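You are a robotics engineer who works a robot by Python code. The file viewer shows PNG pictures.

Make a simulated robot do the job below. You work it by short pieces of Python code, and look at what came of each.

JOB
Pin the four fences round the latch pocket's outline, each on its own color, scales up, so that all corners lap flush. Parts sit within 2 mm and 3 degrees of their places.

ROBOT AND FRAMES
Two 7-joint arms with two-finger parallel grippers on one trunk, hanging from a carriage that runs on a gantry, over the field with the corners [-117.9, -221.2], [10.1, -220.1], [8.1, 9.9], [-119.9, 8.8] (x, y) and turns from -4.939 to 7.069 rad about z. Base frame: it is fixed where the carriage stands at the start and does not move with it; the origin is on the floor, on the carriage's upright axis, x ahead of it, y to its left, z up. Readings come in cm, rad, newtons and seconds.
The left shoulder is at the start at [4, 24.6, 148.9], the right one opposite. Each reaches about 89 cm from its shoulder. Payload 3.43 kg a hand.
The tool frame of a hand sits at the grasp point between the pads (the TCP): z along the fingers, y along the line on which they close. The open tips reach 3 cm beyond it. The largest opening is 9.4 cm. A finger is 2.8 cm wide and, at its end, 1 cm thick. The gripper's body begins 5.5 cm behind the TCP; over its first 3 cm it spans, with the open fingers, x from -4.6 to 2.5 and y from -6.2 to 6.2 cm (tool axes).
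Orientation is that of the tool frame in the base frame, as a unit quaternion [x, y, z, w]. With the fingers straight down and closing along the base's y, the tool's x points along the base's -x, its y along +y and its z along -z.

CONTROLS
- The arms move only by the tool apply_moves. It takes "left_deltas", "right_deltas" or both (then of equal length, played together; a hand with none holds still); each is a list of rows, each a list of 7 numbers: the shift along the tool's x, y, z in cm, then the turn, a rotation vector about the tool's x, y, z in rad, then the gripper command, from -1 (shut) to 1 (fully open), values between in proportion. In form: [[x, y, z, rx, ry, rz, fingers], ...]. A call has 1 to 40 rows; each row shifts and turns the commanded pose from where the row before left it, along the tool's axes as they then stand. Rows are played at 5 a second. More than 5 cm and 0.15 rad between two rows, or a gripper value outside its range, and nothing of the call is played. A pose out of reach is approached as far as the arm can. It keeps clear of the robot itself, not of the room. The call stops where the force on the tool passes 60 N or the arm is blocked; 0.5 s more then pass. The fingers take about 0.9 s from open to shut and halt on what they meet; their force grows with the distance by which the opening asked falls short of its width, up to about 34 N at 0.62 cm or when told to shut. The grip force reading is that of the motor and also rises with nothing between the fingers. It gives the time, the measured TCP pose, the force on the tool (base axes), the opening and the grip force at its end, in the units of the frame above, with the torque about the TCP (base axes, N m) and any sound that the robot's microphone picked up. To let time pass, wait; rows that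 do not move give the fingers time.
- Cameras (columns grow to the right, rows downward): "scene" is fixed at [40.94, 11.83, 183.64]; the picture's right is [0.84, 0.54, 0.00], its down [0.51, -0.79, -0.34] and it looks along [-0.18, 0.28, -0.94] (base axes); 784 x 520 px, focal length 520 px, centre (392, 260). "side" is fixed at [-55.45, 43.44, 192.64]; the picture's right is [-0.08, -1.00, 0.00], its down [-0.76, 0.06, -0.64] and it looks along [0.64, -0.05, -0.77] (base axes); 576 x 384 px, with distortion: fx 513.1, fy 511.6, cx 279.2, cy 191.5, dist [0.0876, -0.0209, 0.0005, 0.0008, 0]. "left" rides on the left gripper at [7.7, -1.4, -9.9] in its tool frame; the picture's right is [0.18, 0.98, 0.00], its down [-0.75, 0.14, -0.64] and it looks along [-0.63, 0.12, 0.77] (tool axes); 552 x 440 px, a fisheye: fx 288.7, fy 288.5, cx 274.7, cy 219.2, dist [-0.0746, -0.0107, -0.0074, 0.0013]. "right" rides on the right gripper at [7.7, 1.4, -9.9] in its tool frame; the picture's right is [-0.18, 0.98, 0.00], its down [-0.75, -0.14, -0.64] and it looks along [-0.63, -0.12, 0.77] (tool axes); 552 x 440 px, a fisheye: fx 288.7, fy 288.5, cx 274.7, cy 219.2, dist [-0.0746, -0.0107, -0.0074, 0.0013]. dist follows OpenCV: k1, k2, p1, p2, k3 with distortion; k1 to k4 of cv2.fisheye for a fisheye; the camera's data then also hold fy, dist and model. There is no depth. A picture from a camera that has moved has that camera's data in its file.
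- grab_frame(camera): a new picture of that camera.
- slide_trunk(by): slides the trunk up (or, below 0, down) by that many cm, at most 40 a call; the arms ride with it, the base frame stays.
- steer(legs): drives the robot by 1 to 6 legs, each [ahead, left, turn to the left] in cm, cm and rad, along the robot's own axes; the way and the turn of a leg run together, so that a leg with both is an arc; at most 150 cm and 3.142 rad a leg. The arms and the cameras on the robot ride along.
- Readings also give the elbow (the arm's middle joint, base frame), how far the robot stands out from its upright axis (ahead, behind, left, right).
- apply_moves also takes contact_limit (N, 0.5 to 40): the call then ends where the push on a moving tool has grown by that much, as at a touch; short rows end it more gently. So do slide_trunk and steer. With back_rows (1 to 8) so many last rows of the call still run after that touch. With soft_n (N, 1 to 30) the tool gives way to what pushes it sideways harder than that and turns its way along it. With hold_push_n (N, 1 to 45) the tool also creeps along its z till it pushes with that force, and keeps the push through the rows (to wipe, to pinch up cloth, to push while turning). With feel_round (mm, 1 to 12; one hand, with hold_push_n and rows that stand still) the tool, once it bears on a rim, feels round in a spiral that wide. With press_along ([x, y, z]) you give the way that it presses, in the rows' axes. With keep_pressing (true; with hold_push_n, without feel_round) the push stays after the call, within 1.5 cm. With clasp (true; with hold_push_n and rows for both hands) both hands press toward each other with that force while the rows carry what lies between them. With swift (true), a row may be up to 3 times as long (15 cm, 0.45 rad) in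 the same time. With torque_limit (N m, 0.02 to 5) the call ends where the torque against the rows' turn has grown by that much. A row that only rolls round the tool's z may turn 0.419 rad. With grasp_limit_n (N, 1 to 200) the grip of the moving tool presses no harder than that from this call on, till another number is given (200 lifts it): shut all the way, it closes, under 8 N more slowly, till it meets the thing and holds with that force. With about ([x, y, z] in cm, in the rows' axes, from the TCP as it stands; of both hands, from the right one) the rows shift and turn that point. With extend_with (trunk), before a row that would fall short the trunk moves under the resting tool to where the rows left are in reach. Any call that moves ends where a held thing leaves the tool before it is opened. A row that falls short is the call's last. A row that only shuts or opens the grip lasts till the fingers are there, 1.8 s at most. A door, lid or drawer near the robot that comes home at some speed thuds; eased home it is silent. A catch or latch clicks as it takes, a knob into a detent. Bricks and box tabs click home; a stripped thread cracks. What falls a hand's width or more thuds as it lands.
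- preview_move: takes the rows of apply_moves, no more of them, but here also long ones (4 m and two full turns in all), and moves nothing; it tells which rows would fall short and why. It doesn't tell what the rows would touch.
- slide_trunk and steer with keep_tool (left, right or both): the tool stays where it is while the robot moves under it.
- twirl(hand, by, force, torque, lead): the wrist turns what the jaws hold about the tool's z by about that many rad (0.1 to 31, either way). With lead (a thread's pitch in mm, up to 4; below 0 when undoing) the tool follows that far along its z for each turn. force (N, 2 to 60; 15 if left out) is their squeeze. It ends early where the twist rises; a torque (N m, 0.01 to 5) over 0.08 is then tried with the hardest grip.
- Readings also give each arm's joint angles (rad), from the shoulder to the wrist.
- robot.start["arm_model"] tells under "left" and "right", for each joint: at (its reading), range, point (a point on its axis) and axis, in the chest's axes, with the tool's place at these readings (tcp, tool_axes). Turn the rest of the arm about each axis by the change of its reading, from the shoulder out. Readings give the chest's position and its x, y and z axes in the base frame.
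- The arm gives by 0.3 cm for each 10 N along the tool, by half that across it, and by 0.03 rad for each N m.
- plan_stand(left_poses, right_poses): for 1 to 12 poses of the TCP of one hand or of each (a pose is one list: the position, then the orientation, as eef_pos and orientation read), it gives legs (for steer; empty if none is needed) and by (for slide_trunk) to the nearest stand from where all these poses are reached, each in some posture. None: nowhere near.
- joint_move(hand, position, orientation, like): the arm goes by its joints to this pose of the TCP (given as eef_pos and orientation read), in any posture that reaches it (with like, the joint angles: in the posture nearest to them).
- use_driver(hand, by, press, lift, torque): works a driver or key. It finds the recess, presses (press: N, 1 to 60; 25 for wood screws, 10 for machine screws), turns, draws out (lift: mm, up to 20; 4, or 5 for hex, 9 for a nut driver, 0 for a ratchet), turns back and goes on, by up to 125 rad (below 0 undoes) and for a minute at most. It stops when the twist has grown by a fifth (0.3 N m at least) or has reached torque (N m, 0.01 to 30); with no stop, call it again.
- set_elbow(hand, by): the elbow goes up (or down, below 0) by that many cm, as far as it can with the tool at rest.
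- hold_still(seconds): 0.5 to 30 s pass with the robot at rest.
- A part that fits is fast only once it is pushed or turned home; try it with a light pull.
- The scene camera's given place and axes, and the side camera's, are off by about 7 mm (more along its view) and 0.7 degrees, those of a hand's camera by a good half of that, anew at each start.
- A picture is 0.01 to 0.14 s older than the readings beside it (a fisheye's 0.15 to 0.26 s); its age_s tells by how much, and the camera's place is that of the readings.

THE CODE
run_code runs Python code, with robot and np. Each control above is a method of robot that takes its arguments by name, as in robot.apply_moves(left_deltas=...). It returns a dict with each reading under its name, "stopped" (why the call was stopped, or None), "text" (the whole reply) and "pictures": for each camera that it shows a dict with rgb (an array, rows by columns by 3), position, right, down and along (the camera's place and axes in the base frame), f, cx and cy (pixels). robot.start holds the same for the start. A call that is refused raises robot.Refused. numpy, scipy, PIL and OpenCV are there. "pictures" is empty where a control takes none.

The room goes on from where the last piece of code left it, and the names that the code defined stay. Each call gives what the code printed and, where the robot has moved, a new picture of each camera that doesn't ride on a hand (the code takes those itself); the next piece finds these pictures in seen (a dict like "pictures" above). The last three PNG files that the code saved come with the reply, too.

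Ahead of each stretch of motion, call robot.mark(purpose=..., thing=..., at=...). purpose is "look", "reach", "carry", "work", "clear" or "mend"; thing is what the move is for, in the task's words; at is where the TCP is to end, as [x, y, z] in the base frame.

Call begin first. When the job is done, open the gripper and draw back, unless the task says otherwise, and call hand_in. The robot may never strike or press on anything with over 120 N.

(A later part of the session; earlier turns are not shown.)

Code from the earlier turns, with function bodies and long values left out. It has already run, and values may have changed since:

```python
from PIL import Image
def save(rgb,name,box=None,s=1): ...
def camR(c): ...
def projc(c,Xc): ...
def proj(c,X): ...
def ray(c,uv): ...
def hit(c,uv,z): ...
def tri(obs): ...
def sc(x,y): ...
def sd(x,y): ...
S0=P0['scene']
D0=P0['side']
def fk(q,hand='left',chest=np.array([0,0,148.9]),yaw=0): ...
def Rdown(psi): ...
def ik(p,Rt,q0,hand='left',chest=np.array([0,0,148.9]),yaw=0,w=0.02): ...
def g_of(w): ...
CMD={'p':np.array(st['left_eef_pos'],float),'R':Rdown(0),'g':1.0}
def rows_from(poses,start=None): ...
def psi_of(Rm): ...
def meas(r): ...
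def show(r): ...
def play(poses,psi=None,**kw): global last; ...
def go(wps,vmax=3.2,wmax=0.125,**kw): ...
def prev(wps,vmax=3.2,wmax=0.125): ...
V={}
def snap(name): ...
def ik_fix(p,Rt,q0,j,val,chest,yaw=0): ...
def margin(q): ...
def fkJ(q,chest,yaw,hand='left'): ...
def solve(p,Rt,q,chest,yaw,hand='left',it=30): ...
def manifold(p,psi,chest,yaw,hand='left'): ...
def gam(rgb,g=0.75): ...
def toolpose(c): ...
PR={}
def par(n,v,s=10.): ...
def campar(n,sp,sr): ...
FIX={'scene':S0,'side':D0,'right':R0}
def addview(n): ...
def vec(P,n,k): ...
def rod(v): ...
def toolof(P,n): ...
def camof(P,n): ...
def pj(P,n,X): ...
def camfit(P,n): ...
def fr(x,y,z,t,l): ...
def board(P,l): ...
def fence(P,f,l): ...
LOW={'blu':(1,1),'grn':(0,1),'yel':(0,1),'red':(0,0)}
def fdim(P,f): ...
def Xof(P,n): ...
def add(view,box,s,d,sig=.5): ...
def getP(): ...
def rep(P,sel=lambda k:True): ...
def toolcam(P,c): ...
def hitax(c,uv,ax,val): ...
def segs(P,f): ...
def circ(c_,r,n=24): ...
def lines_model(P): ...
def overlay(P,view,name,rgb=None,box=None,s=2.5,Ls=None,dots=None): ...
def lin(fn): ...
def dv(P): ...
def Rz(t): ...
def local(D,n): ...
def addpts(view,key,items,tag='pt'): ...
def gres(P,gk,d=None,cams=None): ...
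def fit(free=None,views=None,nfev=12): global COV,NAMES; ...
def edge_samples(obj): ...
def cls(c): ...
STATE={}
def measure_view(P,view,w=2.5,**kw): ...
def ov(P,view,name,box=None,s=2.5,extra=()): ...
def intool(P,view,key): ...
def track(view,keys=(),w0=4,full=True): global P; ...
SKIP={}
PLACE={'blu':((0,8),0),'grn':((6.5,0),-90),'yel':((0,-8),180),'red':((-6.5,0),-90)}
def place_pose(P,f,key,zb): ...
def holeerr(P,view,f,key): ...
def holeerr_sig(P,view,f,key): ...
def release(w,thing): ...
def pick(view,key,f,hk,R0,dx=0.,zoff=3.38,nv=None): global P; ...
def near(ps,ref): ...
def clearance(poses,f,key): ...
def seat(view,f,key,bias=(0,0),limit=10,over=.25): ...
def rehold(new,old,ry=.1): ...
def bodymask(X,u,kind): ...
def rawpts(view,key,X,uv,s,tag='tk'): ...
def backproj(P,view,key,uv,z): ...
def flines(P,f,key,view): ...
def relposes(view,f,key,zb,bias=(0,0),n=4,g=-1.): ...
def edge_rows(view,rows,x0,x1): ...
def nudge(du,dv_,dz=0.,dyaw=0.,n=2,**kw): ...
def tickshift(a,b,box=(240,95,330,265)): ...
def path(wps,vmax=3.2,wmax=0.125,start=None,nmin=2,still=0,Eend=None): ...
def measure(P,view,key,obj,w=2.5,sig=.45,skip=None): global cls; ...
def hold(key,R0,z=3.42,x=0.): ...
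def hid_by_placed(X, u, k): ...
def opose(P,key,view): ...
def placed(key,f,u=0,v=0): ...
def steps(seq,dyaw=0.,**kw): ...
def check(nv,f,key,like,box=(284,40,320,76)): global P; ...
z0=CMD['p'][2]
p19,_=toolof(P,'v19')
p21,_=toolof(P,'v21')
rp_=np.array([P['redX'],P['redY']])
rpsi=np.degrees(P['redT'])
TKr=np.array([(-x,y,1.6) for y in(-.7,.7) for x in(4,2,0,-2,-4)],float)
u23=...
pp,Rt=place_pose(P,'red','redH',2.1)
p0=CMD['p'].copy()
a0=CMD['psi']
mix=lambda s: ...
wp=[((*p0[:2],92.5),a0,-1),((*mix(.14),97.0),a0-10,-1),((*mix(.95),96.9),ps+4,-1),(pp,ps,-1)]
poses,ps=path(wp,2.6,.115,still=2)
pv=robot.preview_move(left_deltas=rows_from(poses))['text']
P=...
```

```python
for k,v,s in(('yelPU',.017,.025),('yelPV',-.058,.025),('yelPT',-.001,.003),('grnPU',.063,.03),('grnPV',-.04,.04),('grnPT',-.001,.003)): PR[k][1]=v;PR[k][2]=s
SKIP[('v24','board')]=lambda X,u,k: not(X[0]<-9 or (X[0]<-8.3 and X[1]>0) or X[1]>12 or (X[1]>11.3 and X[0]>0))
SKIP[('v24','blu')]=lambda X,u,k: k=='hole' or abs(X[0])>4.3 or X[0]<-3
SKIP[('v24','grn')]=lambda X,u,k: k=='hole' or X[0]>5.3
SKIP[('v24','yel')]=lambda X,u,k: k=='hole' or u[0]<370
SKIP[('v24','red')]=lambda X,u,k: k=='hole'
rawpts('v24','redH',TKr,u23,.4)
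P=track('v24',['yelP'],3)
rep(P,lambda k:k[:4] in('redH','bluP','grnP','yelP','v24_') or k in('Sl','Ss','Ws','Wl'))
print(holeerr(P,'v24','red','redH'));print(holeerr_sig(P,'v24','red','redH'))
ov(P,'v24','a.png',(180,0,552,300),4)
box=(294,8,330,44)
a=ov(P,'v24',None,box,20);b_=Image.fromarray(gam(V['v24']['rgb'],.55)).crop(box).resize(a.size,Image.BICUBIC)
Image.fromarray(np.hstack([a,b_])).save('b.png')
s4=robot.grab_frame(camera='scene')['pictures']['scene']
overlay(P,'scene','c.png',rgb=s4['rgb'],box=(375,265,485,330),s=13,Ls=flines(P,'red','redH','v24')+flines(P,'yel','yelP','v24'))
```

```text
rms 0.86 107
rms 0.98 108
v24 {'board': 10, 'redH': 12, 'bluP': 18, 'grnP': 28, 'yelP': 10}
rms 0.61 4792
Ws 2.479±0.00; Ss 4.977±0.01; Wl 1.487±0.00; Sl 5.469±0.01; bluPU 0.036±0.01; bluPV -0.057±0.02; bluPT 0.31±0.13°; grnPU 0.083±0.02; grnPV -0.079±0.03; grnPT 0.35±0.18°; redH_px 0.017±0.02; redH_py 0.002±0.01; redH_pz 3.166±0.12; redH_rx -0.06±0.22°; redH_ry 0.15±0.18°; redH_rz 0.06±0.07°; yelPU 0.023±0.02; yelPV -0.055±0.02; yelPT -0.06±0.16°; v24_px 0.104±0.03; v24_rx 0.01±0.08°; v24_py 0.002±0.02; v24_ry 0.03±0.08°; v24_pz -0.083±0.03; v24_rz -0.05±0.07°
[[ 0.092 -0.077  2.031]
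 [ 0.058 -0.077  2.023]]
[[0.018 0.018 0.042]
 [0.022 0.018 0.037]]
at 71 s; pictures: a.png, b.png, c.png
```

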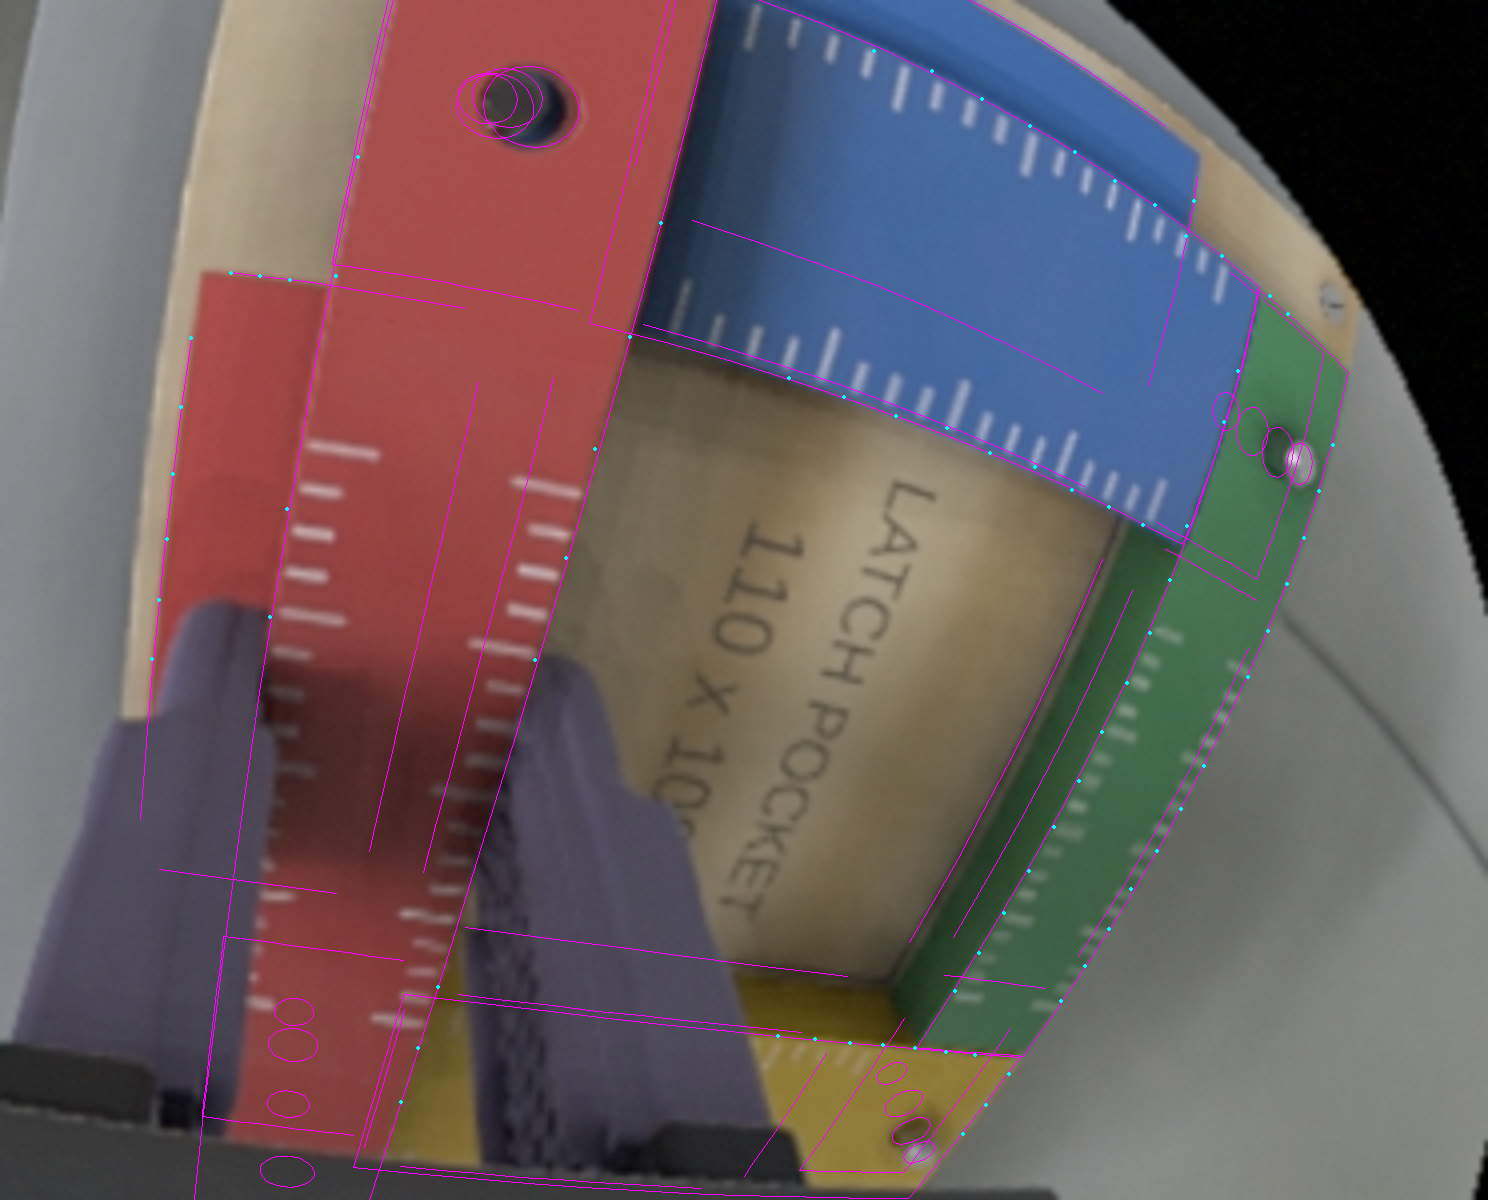

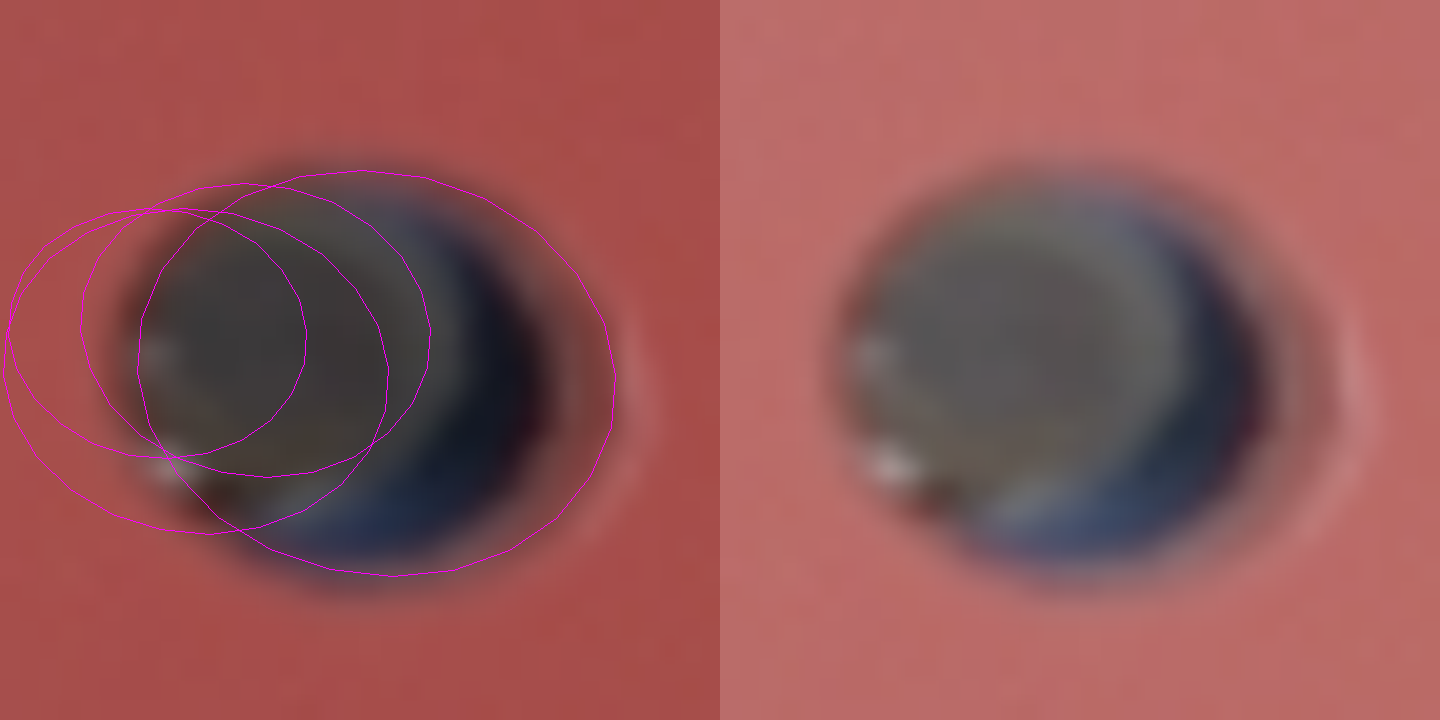

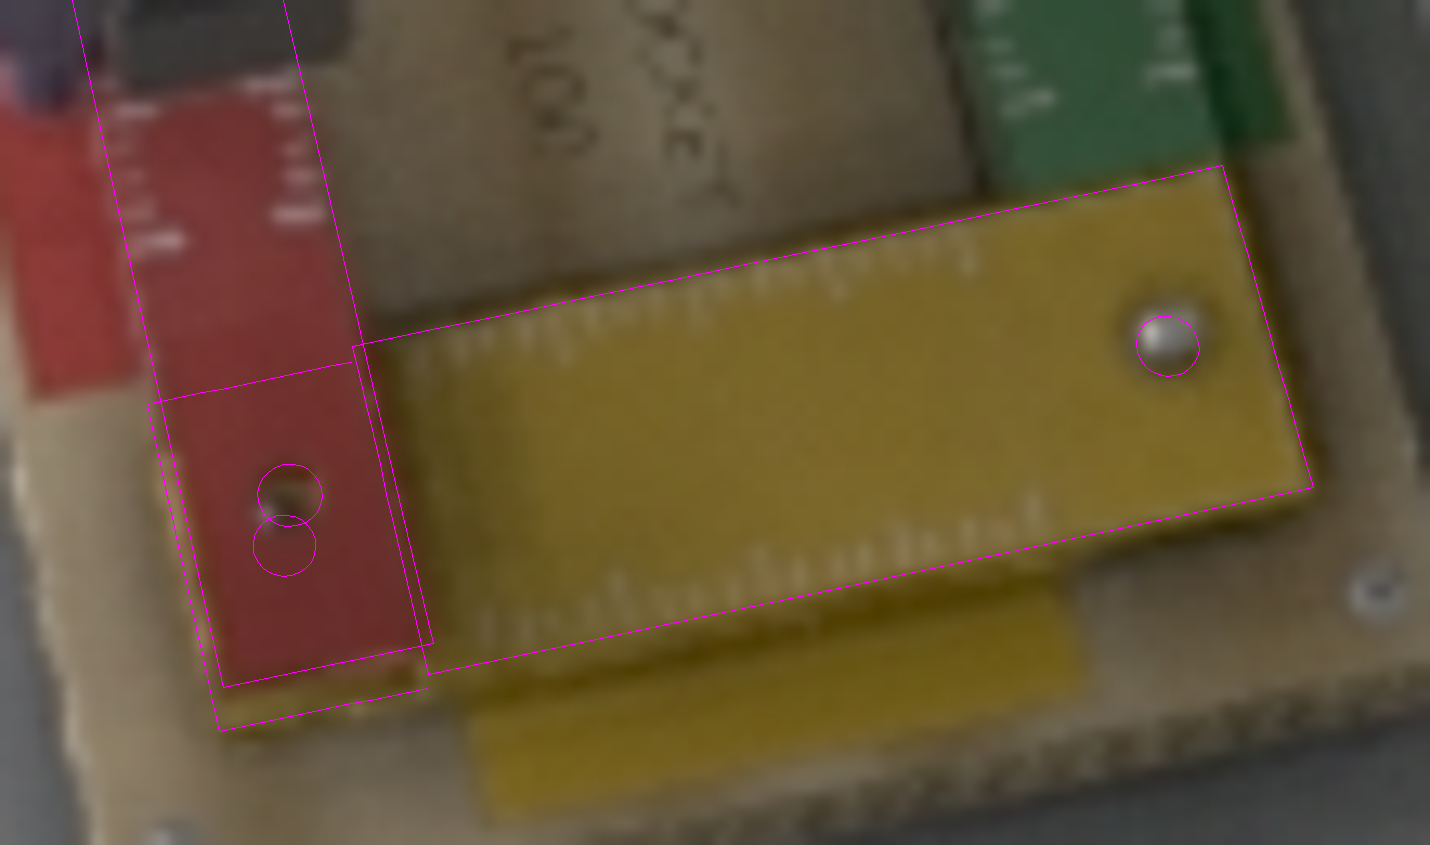

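```python
z0=CMD['p'][2];p24,_=toolof(P,'v24')
seq=[(-.08,.015,z) for z in(-.02,-.06,-.15,-.3,-.45,-.6,-.8,-1.0,-1.15,-1.3,-1.5,-1.75,-2.0,-2.2)]
r=steps(seq,.12,contact_limit=2.5)
check('v25','red','redH','v24',box=(294,8,330,44));print(tickshift('v24','v25'))
save(gam(robot.grab_frame(camera='side')['pictures']['side']['rgb']),'c.png',(190,150,330,270),8)
```

```text
t 73.5 stopped stopped in row 11 (left hand): the force on the tool changed by as much as was asked; the commanded pose now lies on the row's line, as far along as the tool got pos [22.3  38.65 93.46] psi -44.52 zaxis [   0.11   -0.26 -100.  ] F [0.0, -0.4, -1.8] T [0.01, -0.02, 0.0] w 2.9 gf 34.8
   cmd [22.356 38.437 92.627] -44.37 q [0.817, 1.318, -1.838, 1.977, -0.648, -0.508, 1.225] elbow [11.89, 56.77, 140.43] chest [-0.01, 0.07, 149.15]
rms 1.12 80
rms 1.14 84
v25 {'board': 9, 'redH': 15, 'bluP': 18, 'grnP': 27, 'yelP': 9}
rms 0.82 84
[[ 0.026  0.009  0.836]
 [-0.002  0.009  0.825]]
[([-0.01, 0.01], 1.0), ([0.01, 0.0], 1.0), ([-0.03, 0.02], 1.0)]
at 73 s; pictures: scene, side, a.png, b.png, c.png
```

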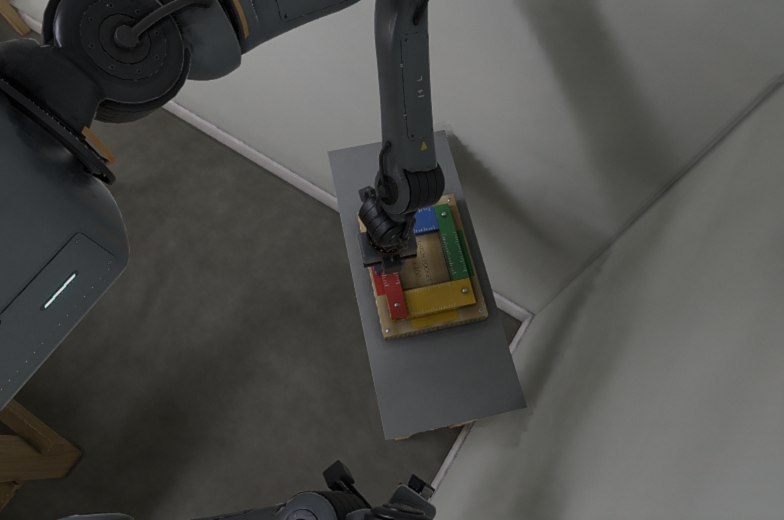

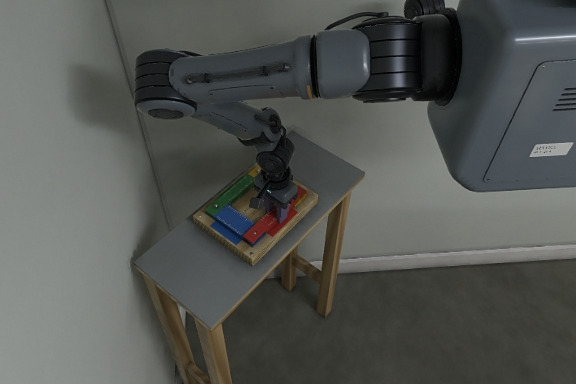

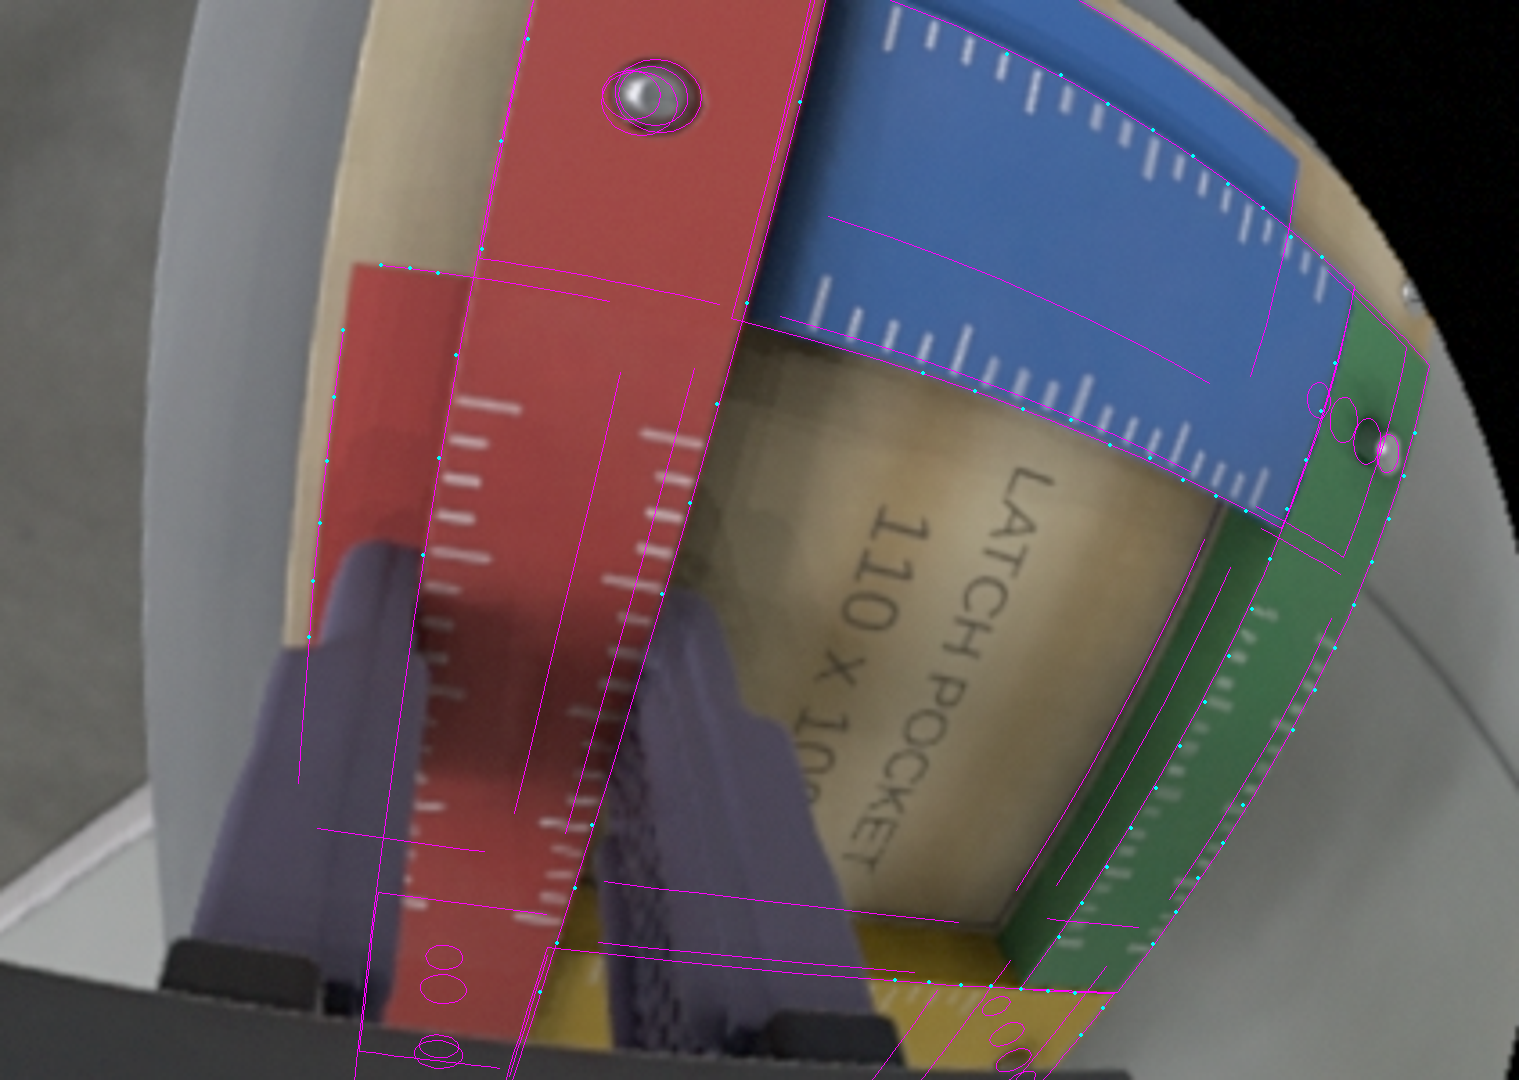

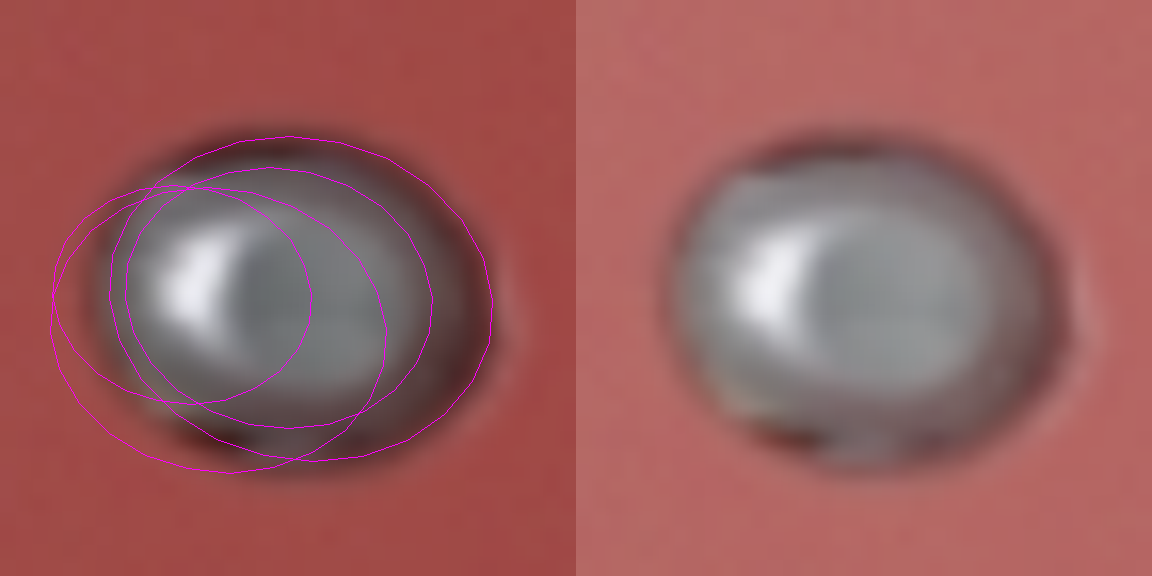

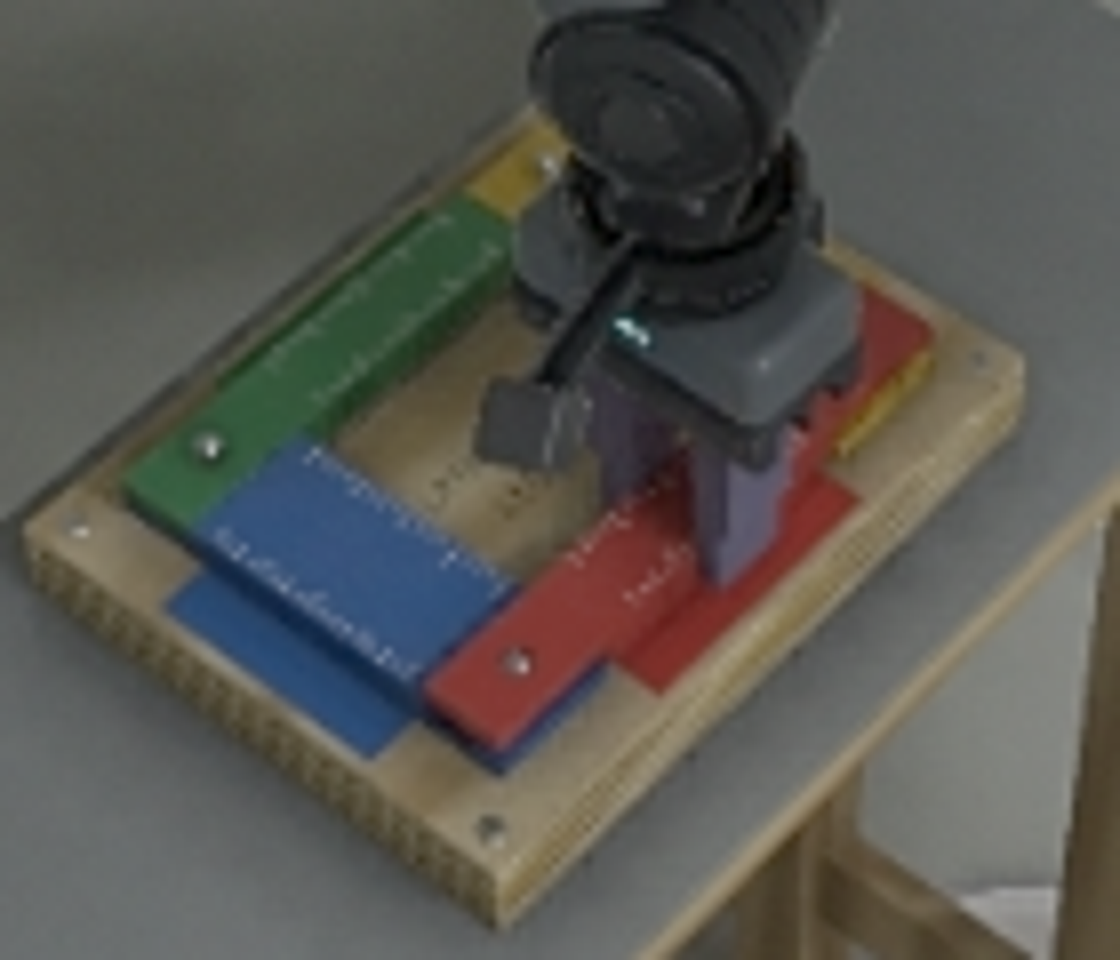

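```python
p25,_=toolof(P,'v25');CMD['p'][2]=z0-(p24[2]-p25[2]);print(CMD['p'])
seq=[(-.02,-.06,.05),(-.02,-.11,.05),(-.02,-.11,0),(-.02,-.11,-.12),(-.02,-.11,-.3),(-.02,-.10,-.5),(-.02,-.09,-.75),(-.02,-.09,-.95),(-.02,-.09,-1.12)]
z1=CMD['p'][2]
r=steps(seq,0,contact_limit=4.5)
check('v26','red','redH','v24',box=(294,8,330,44));print(tickshift('v24','v26'))
save(gam(robot.grab_frame(camera='side')['pictures']['side']['rgb']),'c.png',(190,150,330,270),8)
```

```text
[22.356 38.437 93.631]
t 75.9 stopped stopped in row 9 (left hand): the force on the tool changed by as much as was asked; the commanded pose now lies on the row's line, as far along as the tool got pos [22.37 38.5  92.79] psi -44.52 zaxis [   0.    0. -100.] F [-0.2, 0.2, 0.6] T [0.0, 0.08, 0.0] w 2.9 gf 33.7
   cmd [22.406 38.359 92.511] -44.37 q [0.805, 1.299, -1.836, 1.953, -0.635, -0.504, 1.22] elbow [12.12, 56.24, 140.31] chest [-0.01, 0.07, 149.15]
rms 0.98 78
rms 0.97 78
v26 {'board': 8, 'redH': 14, 'bluP': 16, 'grnP': 25, 'yelP': 8}
rms 0.84 77
[[ 0.081 -0.049  0.074]
 [ 0.057 -0.049  0.028]]
[([0.0, 0.02], 1.0), ([0.01, 0.02], 1.0), ([-0.08, -0.01], 1.0)]
at 76 s; pictures: scene, side, a.png, b.png, c.png
```

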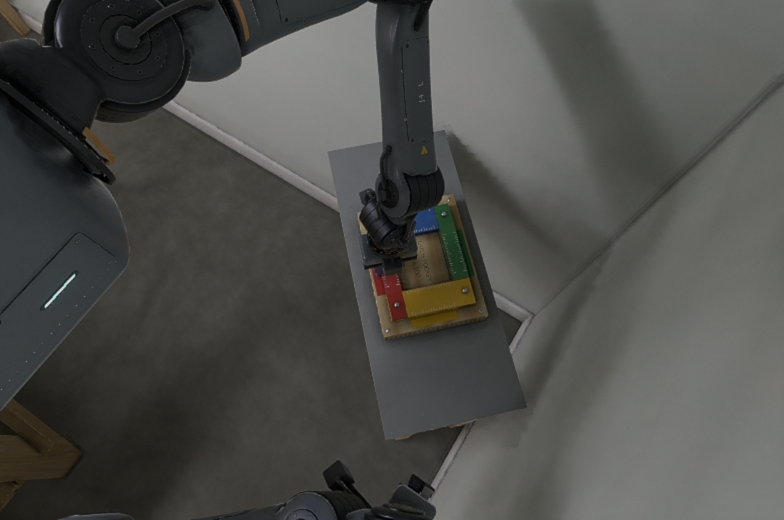

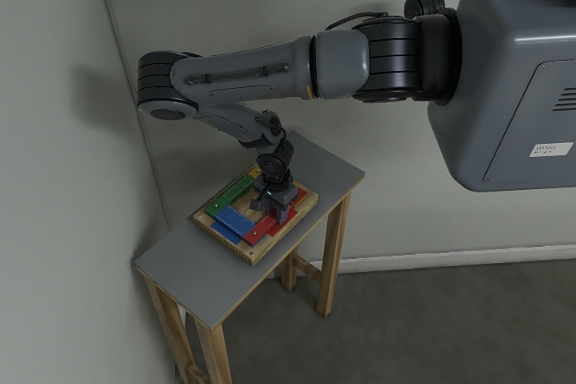

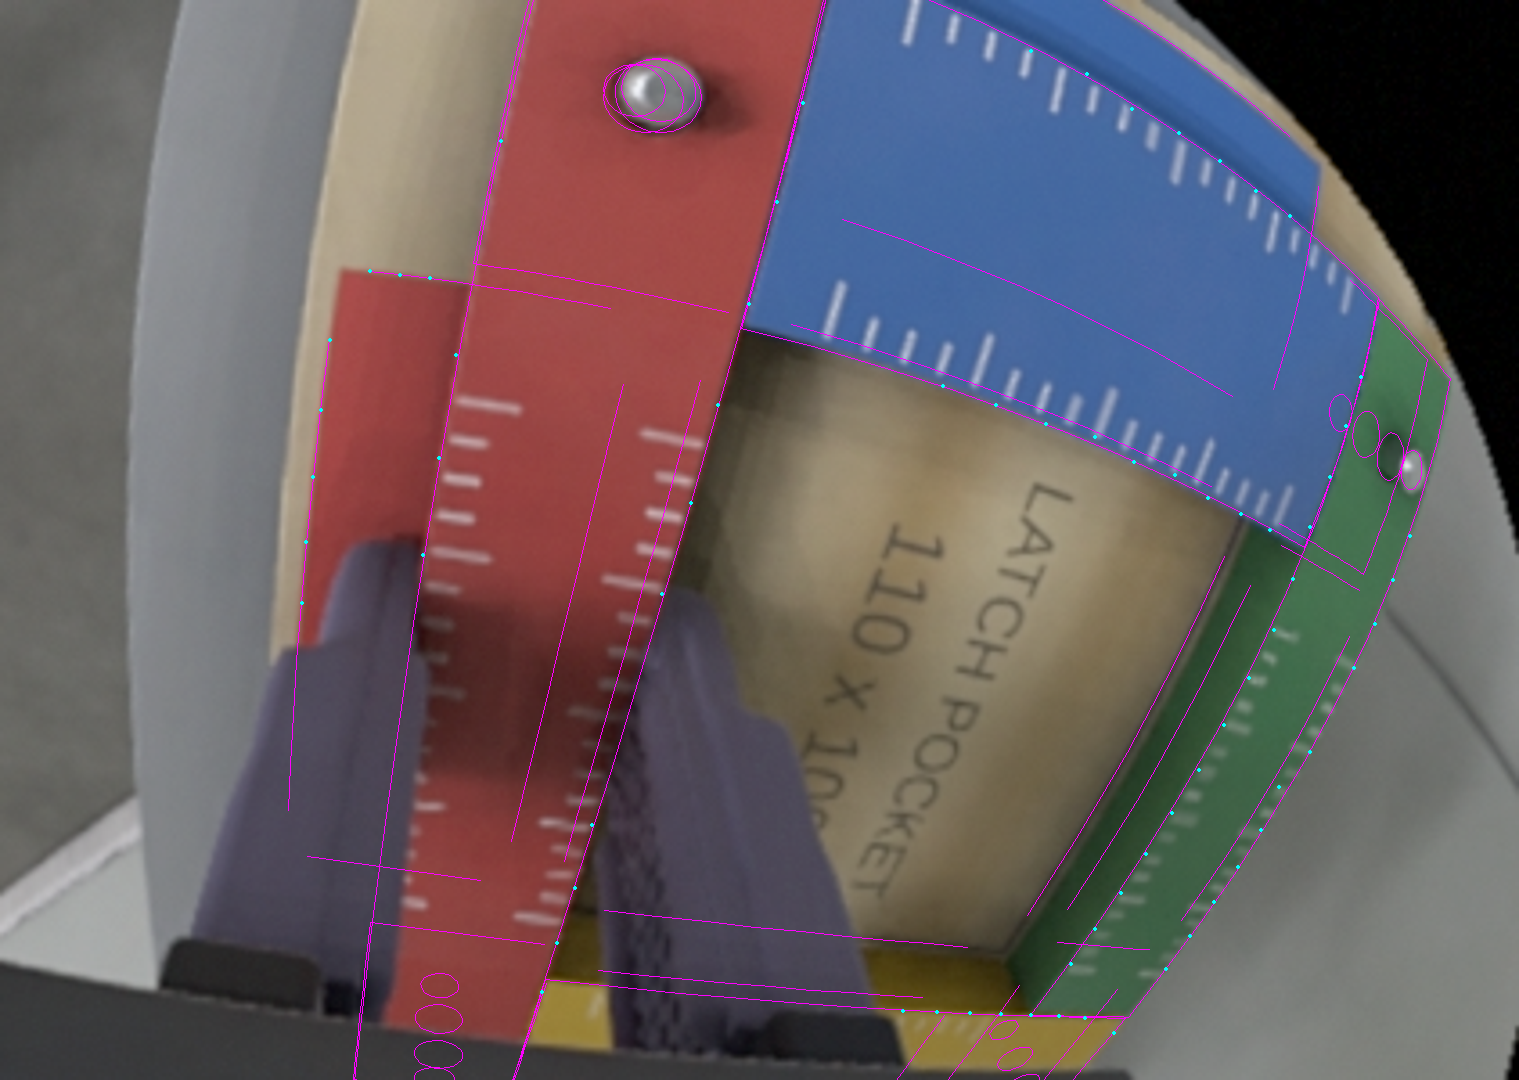

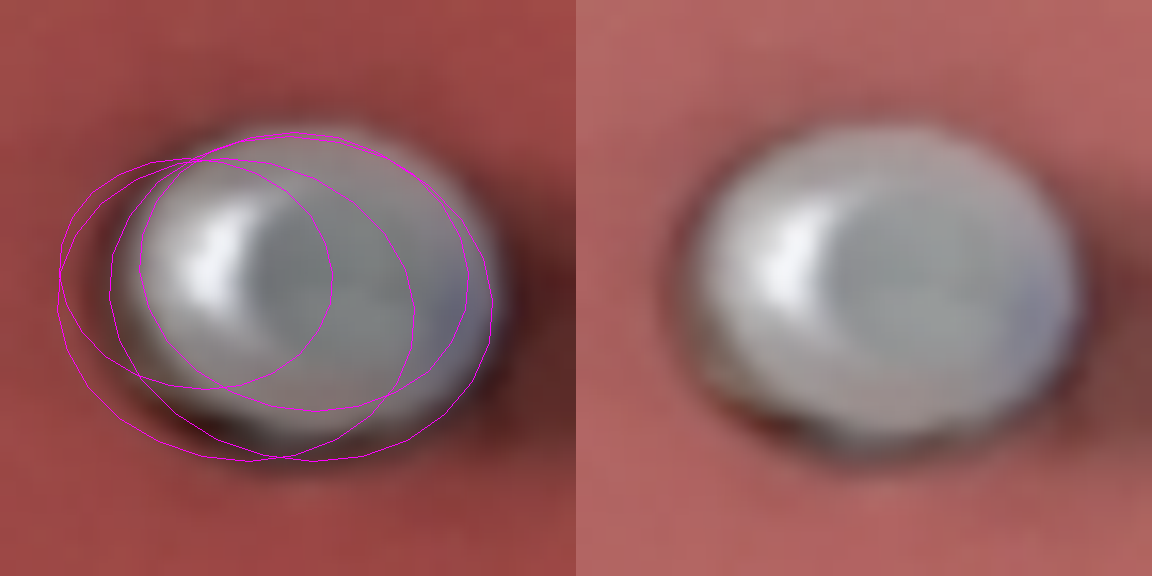

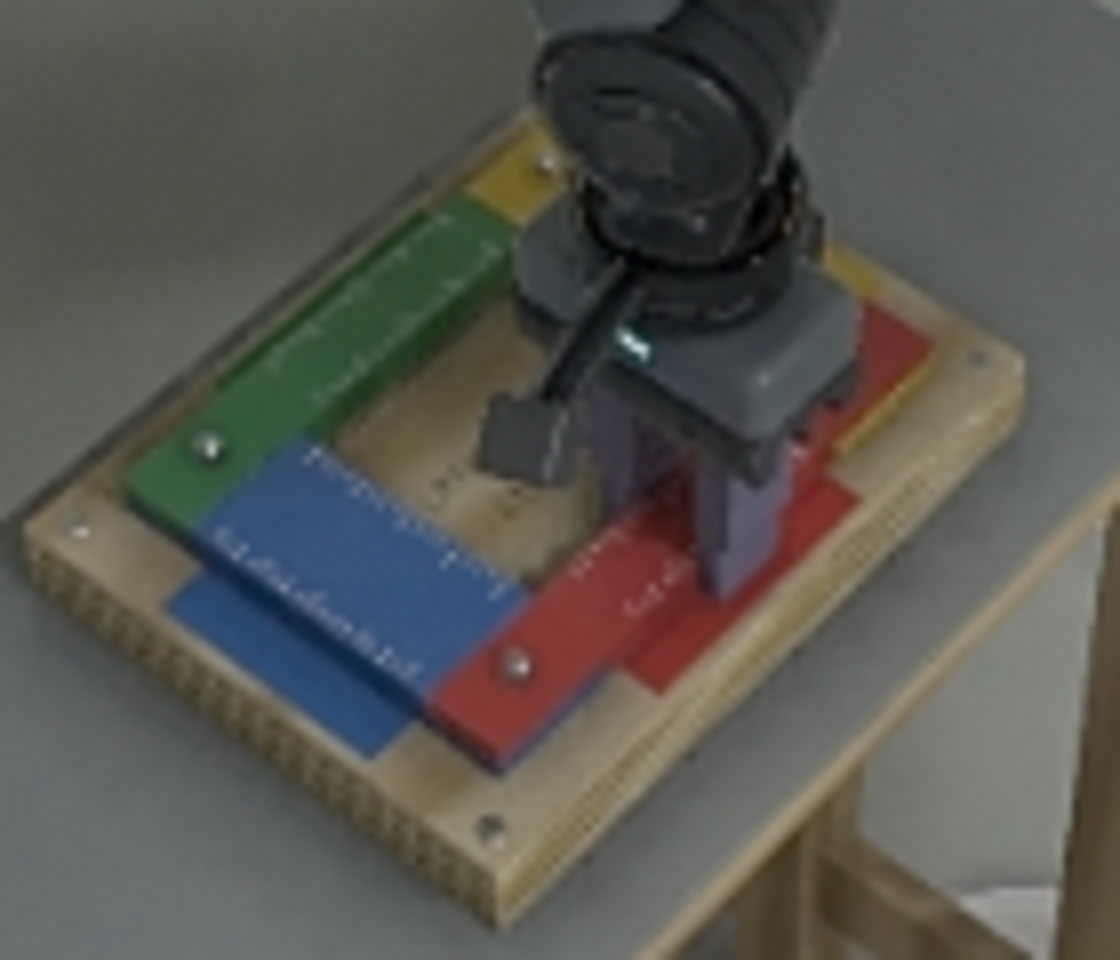

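```python
p26,_=toolof(P,'v26');CMD['p'][2]=z0-(p24[2]-p26[2])
p0=CMD['p'].copy();a0=CMD['psi'];end=np.r_[board(P,(-6.5,5,0))[:2],108.]
robot.mark(purpose='clear',thing='red fence',at=[*map(float,end)])
r=play([(CMD['p'],CMD['R'],g_of(4.6))])
wp=[((*p0[:2],96.5),a0,g_of(4.6)),(end,a0,1.)]
poses,ps=path(wp,2.8,still=1)
pv=robot.preview_move(left_deltas=rows_from(poses))['text'];print(pv)
if 'every row' in pv:
    r=play(poses,ps)
    c=snap('v27');save(gam(c['rgb']),'a.png',(150,0,510,240),4)
    s5=robot.grab_frame(camera='scene')['pictures']['scene'];d5=robot.grab_frame(camera='side')['pictures']['side']
    save(gam(s5['rgb']),'b.png',(345,180,505,350),6);save(gam(d5['rgb']),'c.png',(190,150,330,270),8)
```

```text
t 76.6 stopped None pos [22.37 38.5  92.78] psi -44.52 zaxis [   0.    0. -100.] F [0.0, -0.2, -1.8] T [0.02, 0.02, -0.02] w 4.57 gf 0.0
   cmd [22.406 38.359 92.852] -44.37 q [0.805, 1.299, -1.836, 1.953, -0.635, -0.504, 1.22] elbow [12.12, 56.24, 140.31] chest [-0.01, 0.07, 149.15]
every row is in reach
t 78.7 stopped None pos [ 18.8   41.96 107.84] psi -44.56 zaxis [  -0.29    0.34 -100.  ] F [-0.5, 0.8, 0.6] T [0.0, -0.03, 0.01] w 9.38 gf 0.0
   cmd [ 18.838  42.    108.   ] -44.37 q [0.929, 1.747, -1.662, 2.365, -0.948, -0.41, 1.274] elbow [1.41, 58.49, 150.72] chest [-0.01, 0.07, 149.15]
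at 79 s; pictures: scene, side, a.png, b.png, c.png
```

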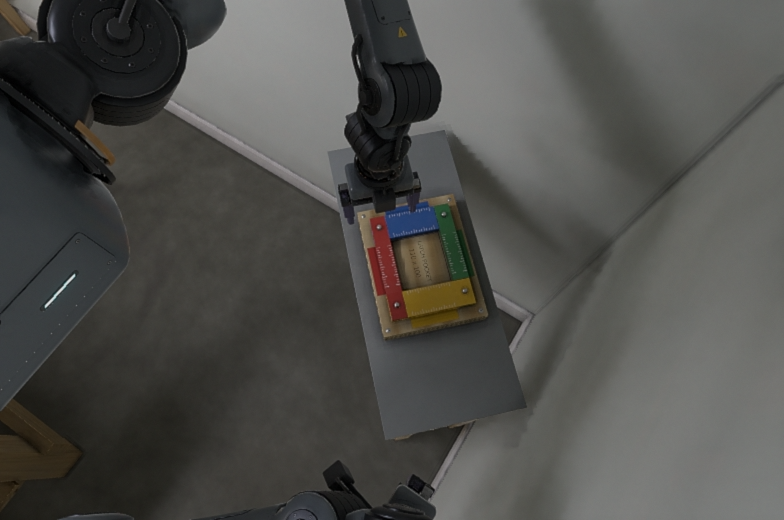

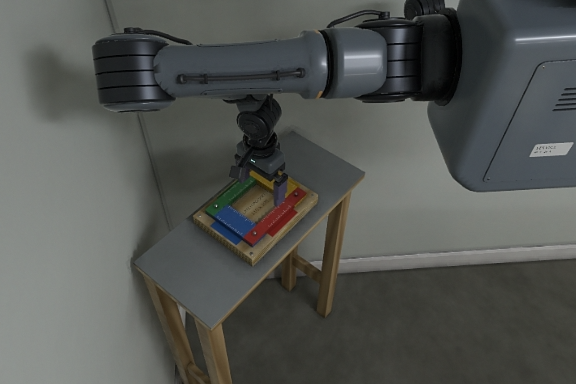

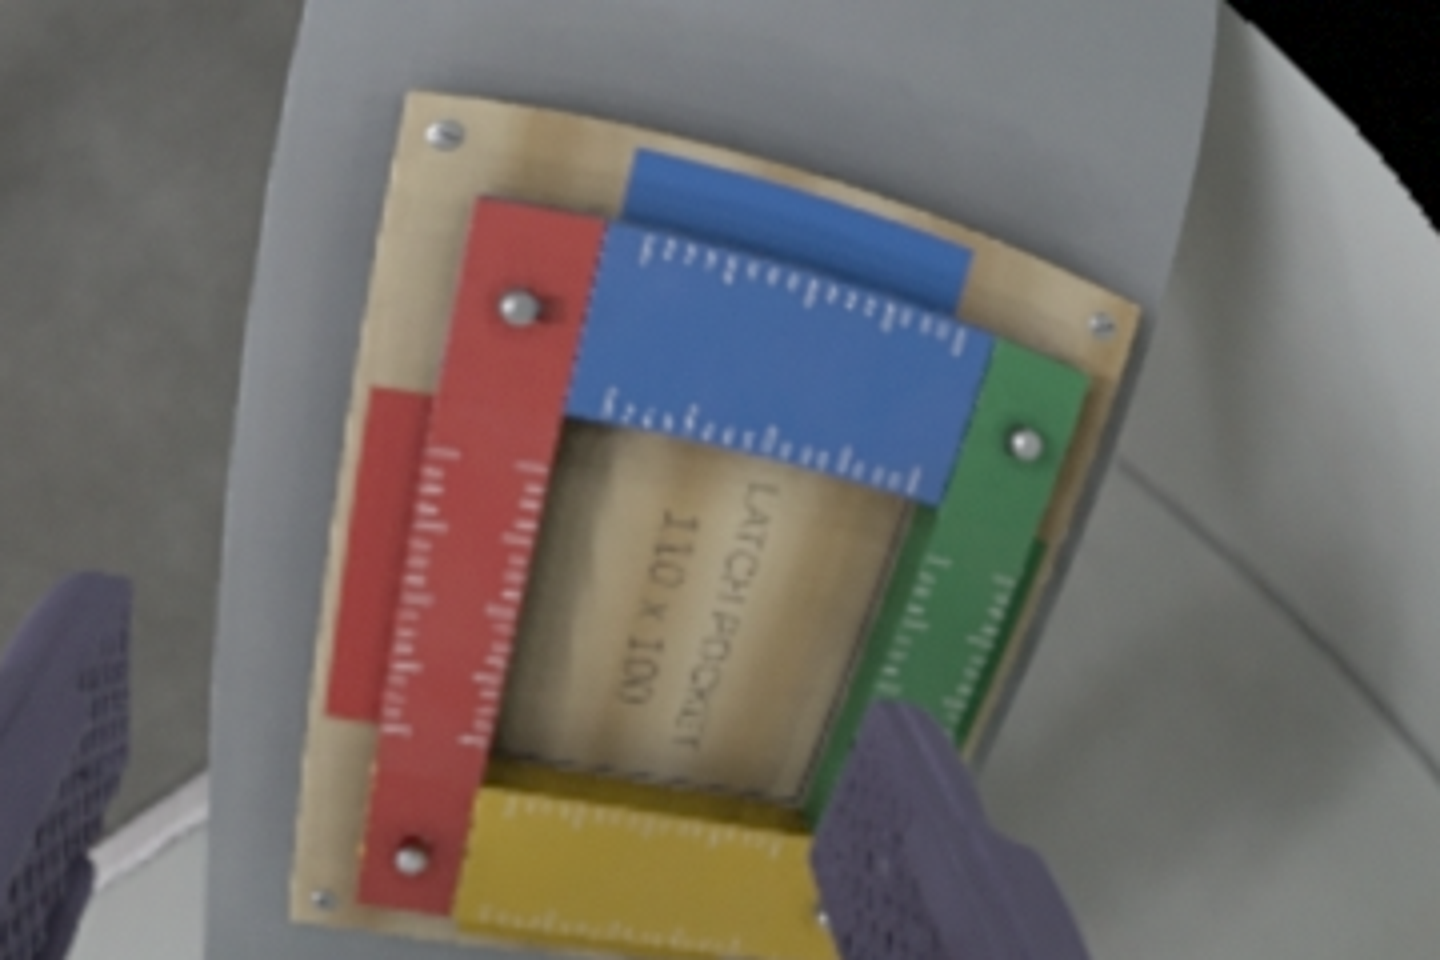

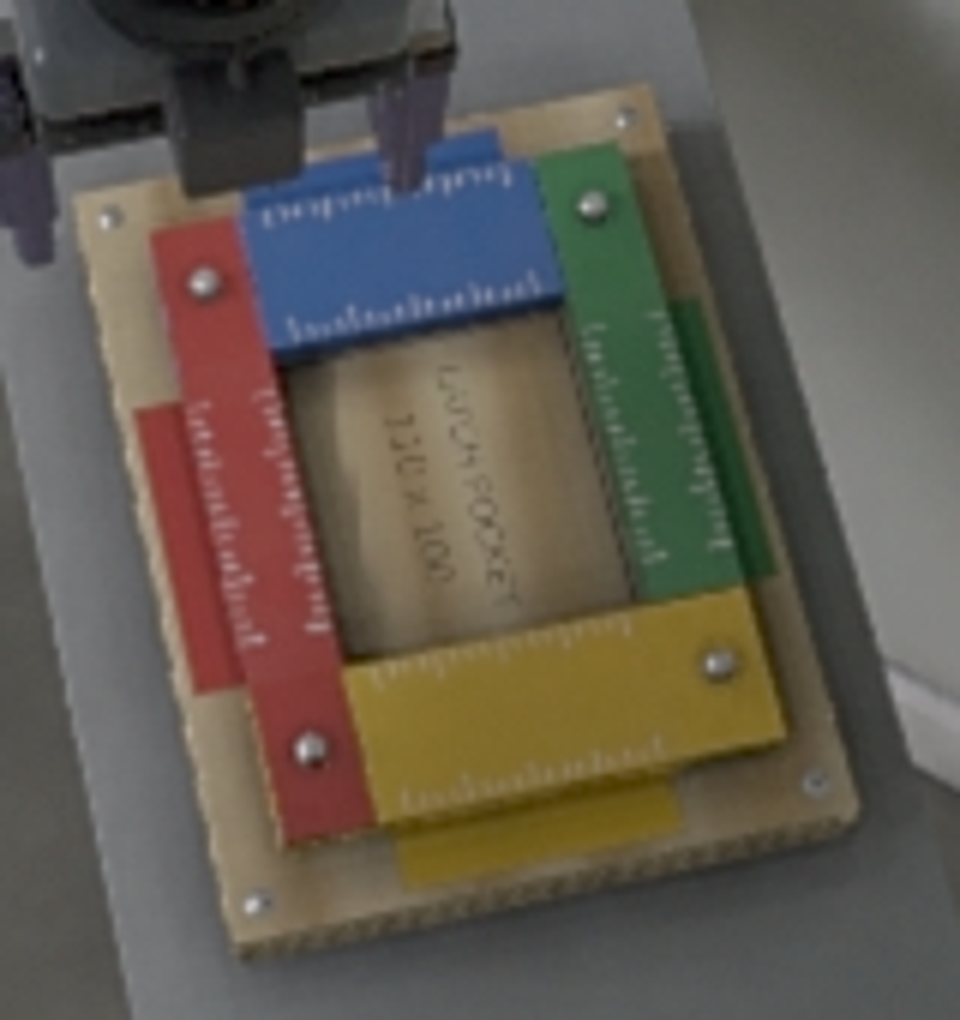

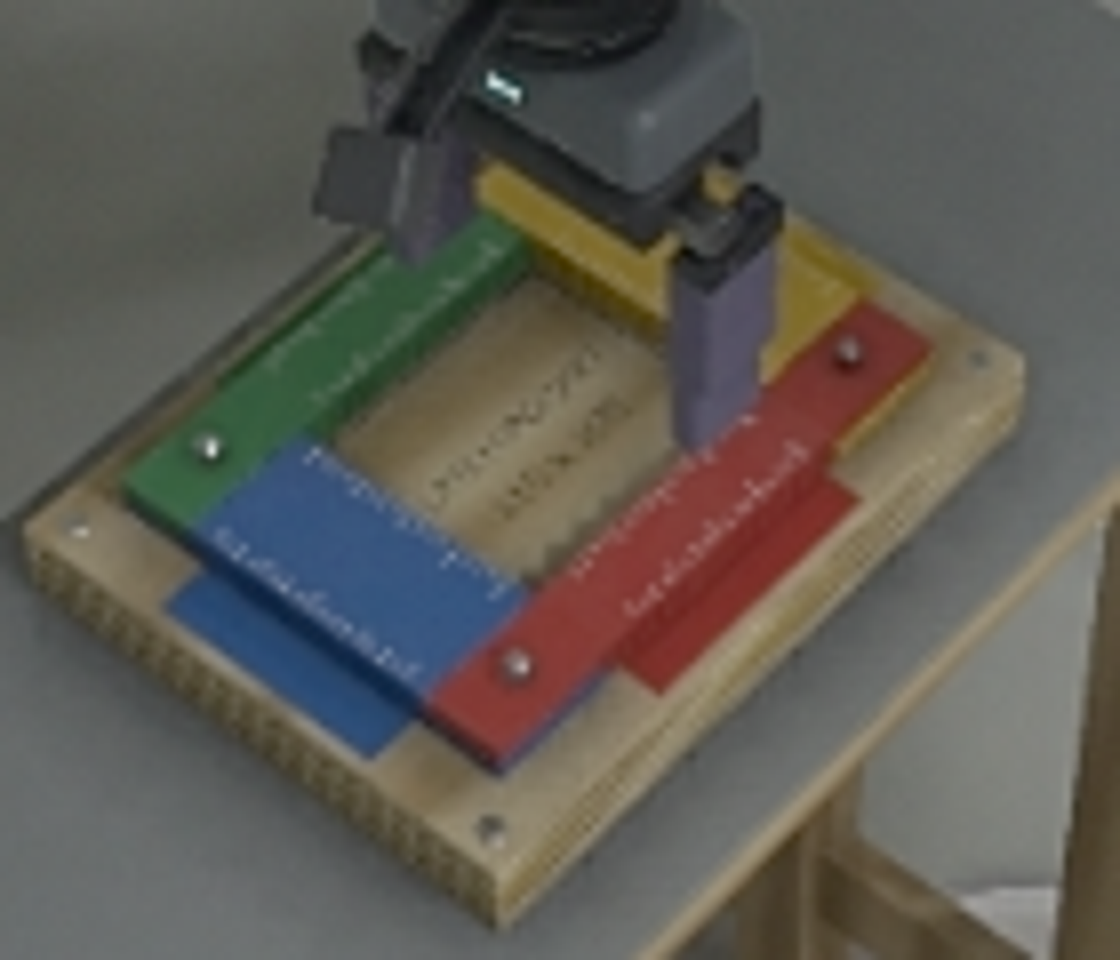

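```python
V['v27']['nocmd']=True;addview('v27')
FIN={}
_op2=opose
def opose(P,key,view):
    if key in FIN:
        (u,v),a=PLACE[FIN[key]];return Rz(P['bt']+np.radians(a)+P[key+'T'])@rod([0,P[key+'B'],0]),board(P,(u+P[key+'U'],v+P[key+'V'],P[key+'W']))
    return _op2(P,key,view)
for f in LOW:
    FIN[f+'F']=f
    for k,s in(('U',.5),('V',.5),('W',.5),('T',.05),('B',.05)): par(f+'F'+k,0,s)
FIX['scene2']=dict(S0,rgb=s5['rgb']);FIX['side2']=dict(D0,rgb=d5['rgb'])
for n in('scene','side'):
    for k in 'pr':
        for a in 'xyz': par(f'{n}2_{k}{a}',P[f'{n}_{k}{a}'],1e-3)
vs=['v27','scene2','side2']
for v in vs:
    STATE[v]={'board':'board',**{f:f+'F' for f in LOW}}
P=getP()
def sk(o):
    if o=='board': return lambda X,u,k: abs(X[0])<8.4 and abs(X[1])<11
    return lambda X,u,k: k=='hole' or X[2]<1.5
for w in(2.5,1.5,1.5):
    for v in vs:
        n={o:measure(P,v,k,o,w,skip=sk(o)) for o,k in STATE[v].items()}
    P=fit(free=lambda k:k.startswith('v27_') or k[:4] in FIN,views=vs)
rep(P,lambda k:k[:4] in FIN)
ov(P,'v27','a.png',(200,0,460,250),4)
```

```text
rms 0.81 468
rms 0.54 486
rms 0.52 487
bluFU 0.014±0.03; bluFV -0.035±0.02; bluFW -0.070±0.05; bluFT -0.16±0.32°; bluFB 0.011±0.01; grnFU 0.137±0.04; grnFV 0.035±0.04; grnFW -0.114±0.09; grnFT -0.02±0.41°; grnFB -0.018±0.01; yelFU 0.026±0.03; yelFV -0.073±0.02; yelFW -0.083±0.04; yelFT 0.12±0.34°; yelFB 0.001±0.01; redFU 0.057±0.02; redFV -0.037±0.03; redFW -0.115±0.06; redFT -0.05±0.15°; redFB -0.001±0.01
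at 79 s; pictures: a.png
```

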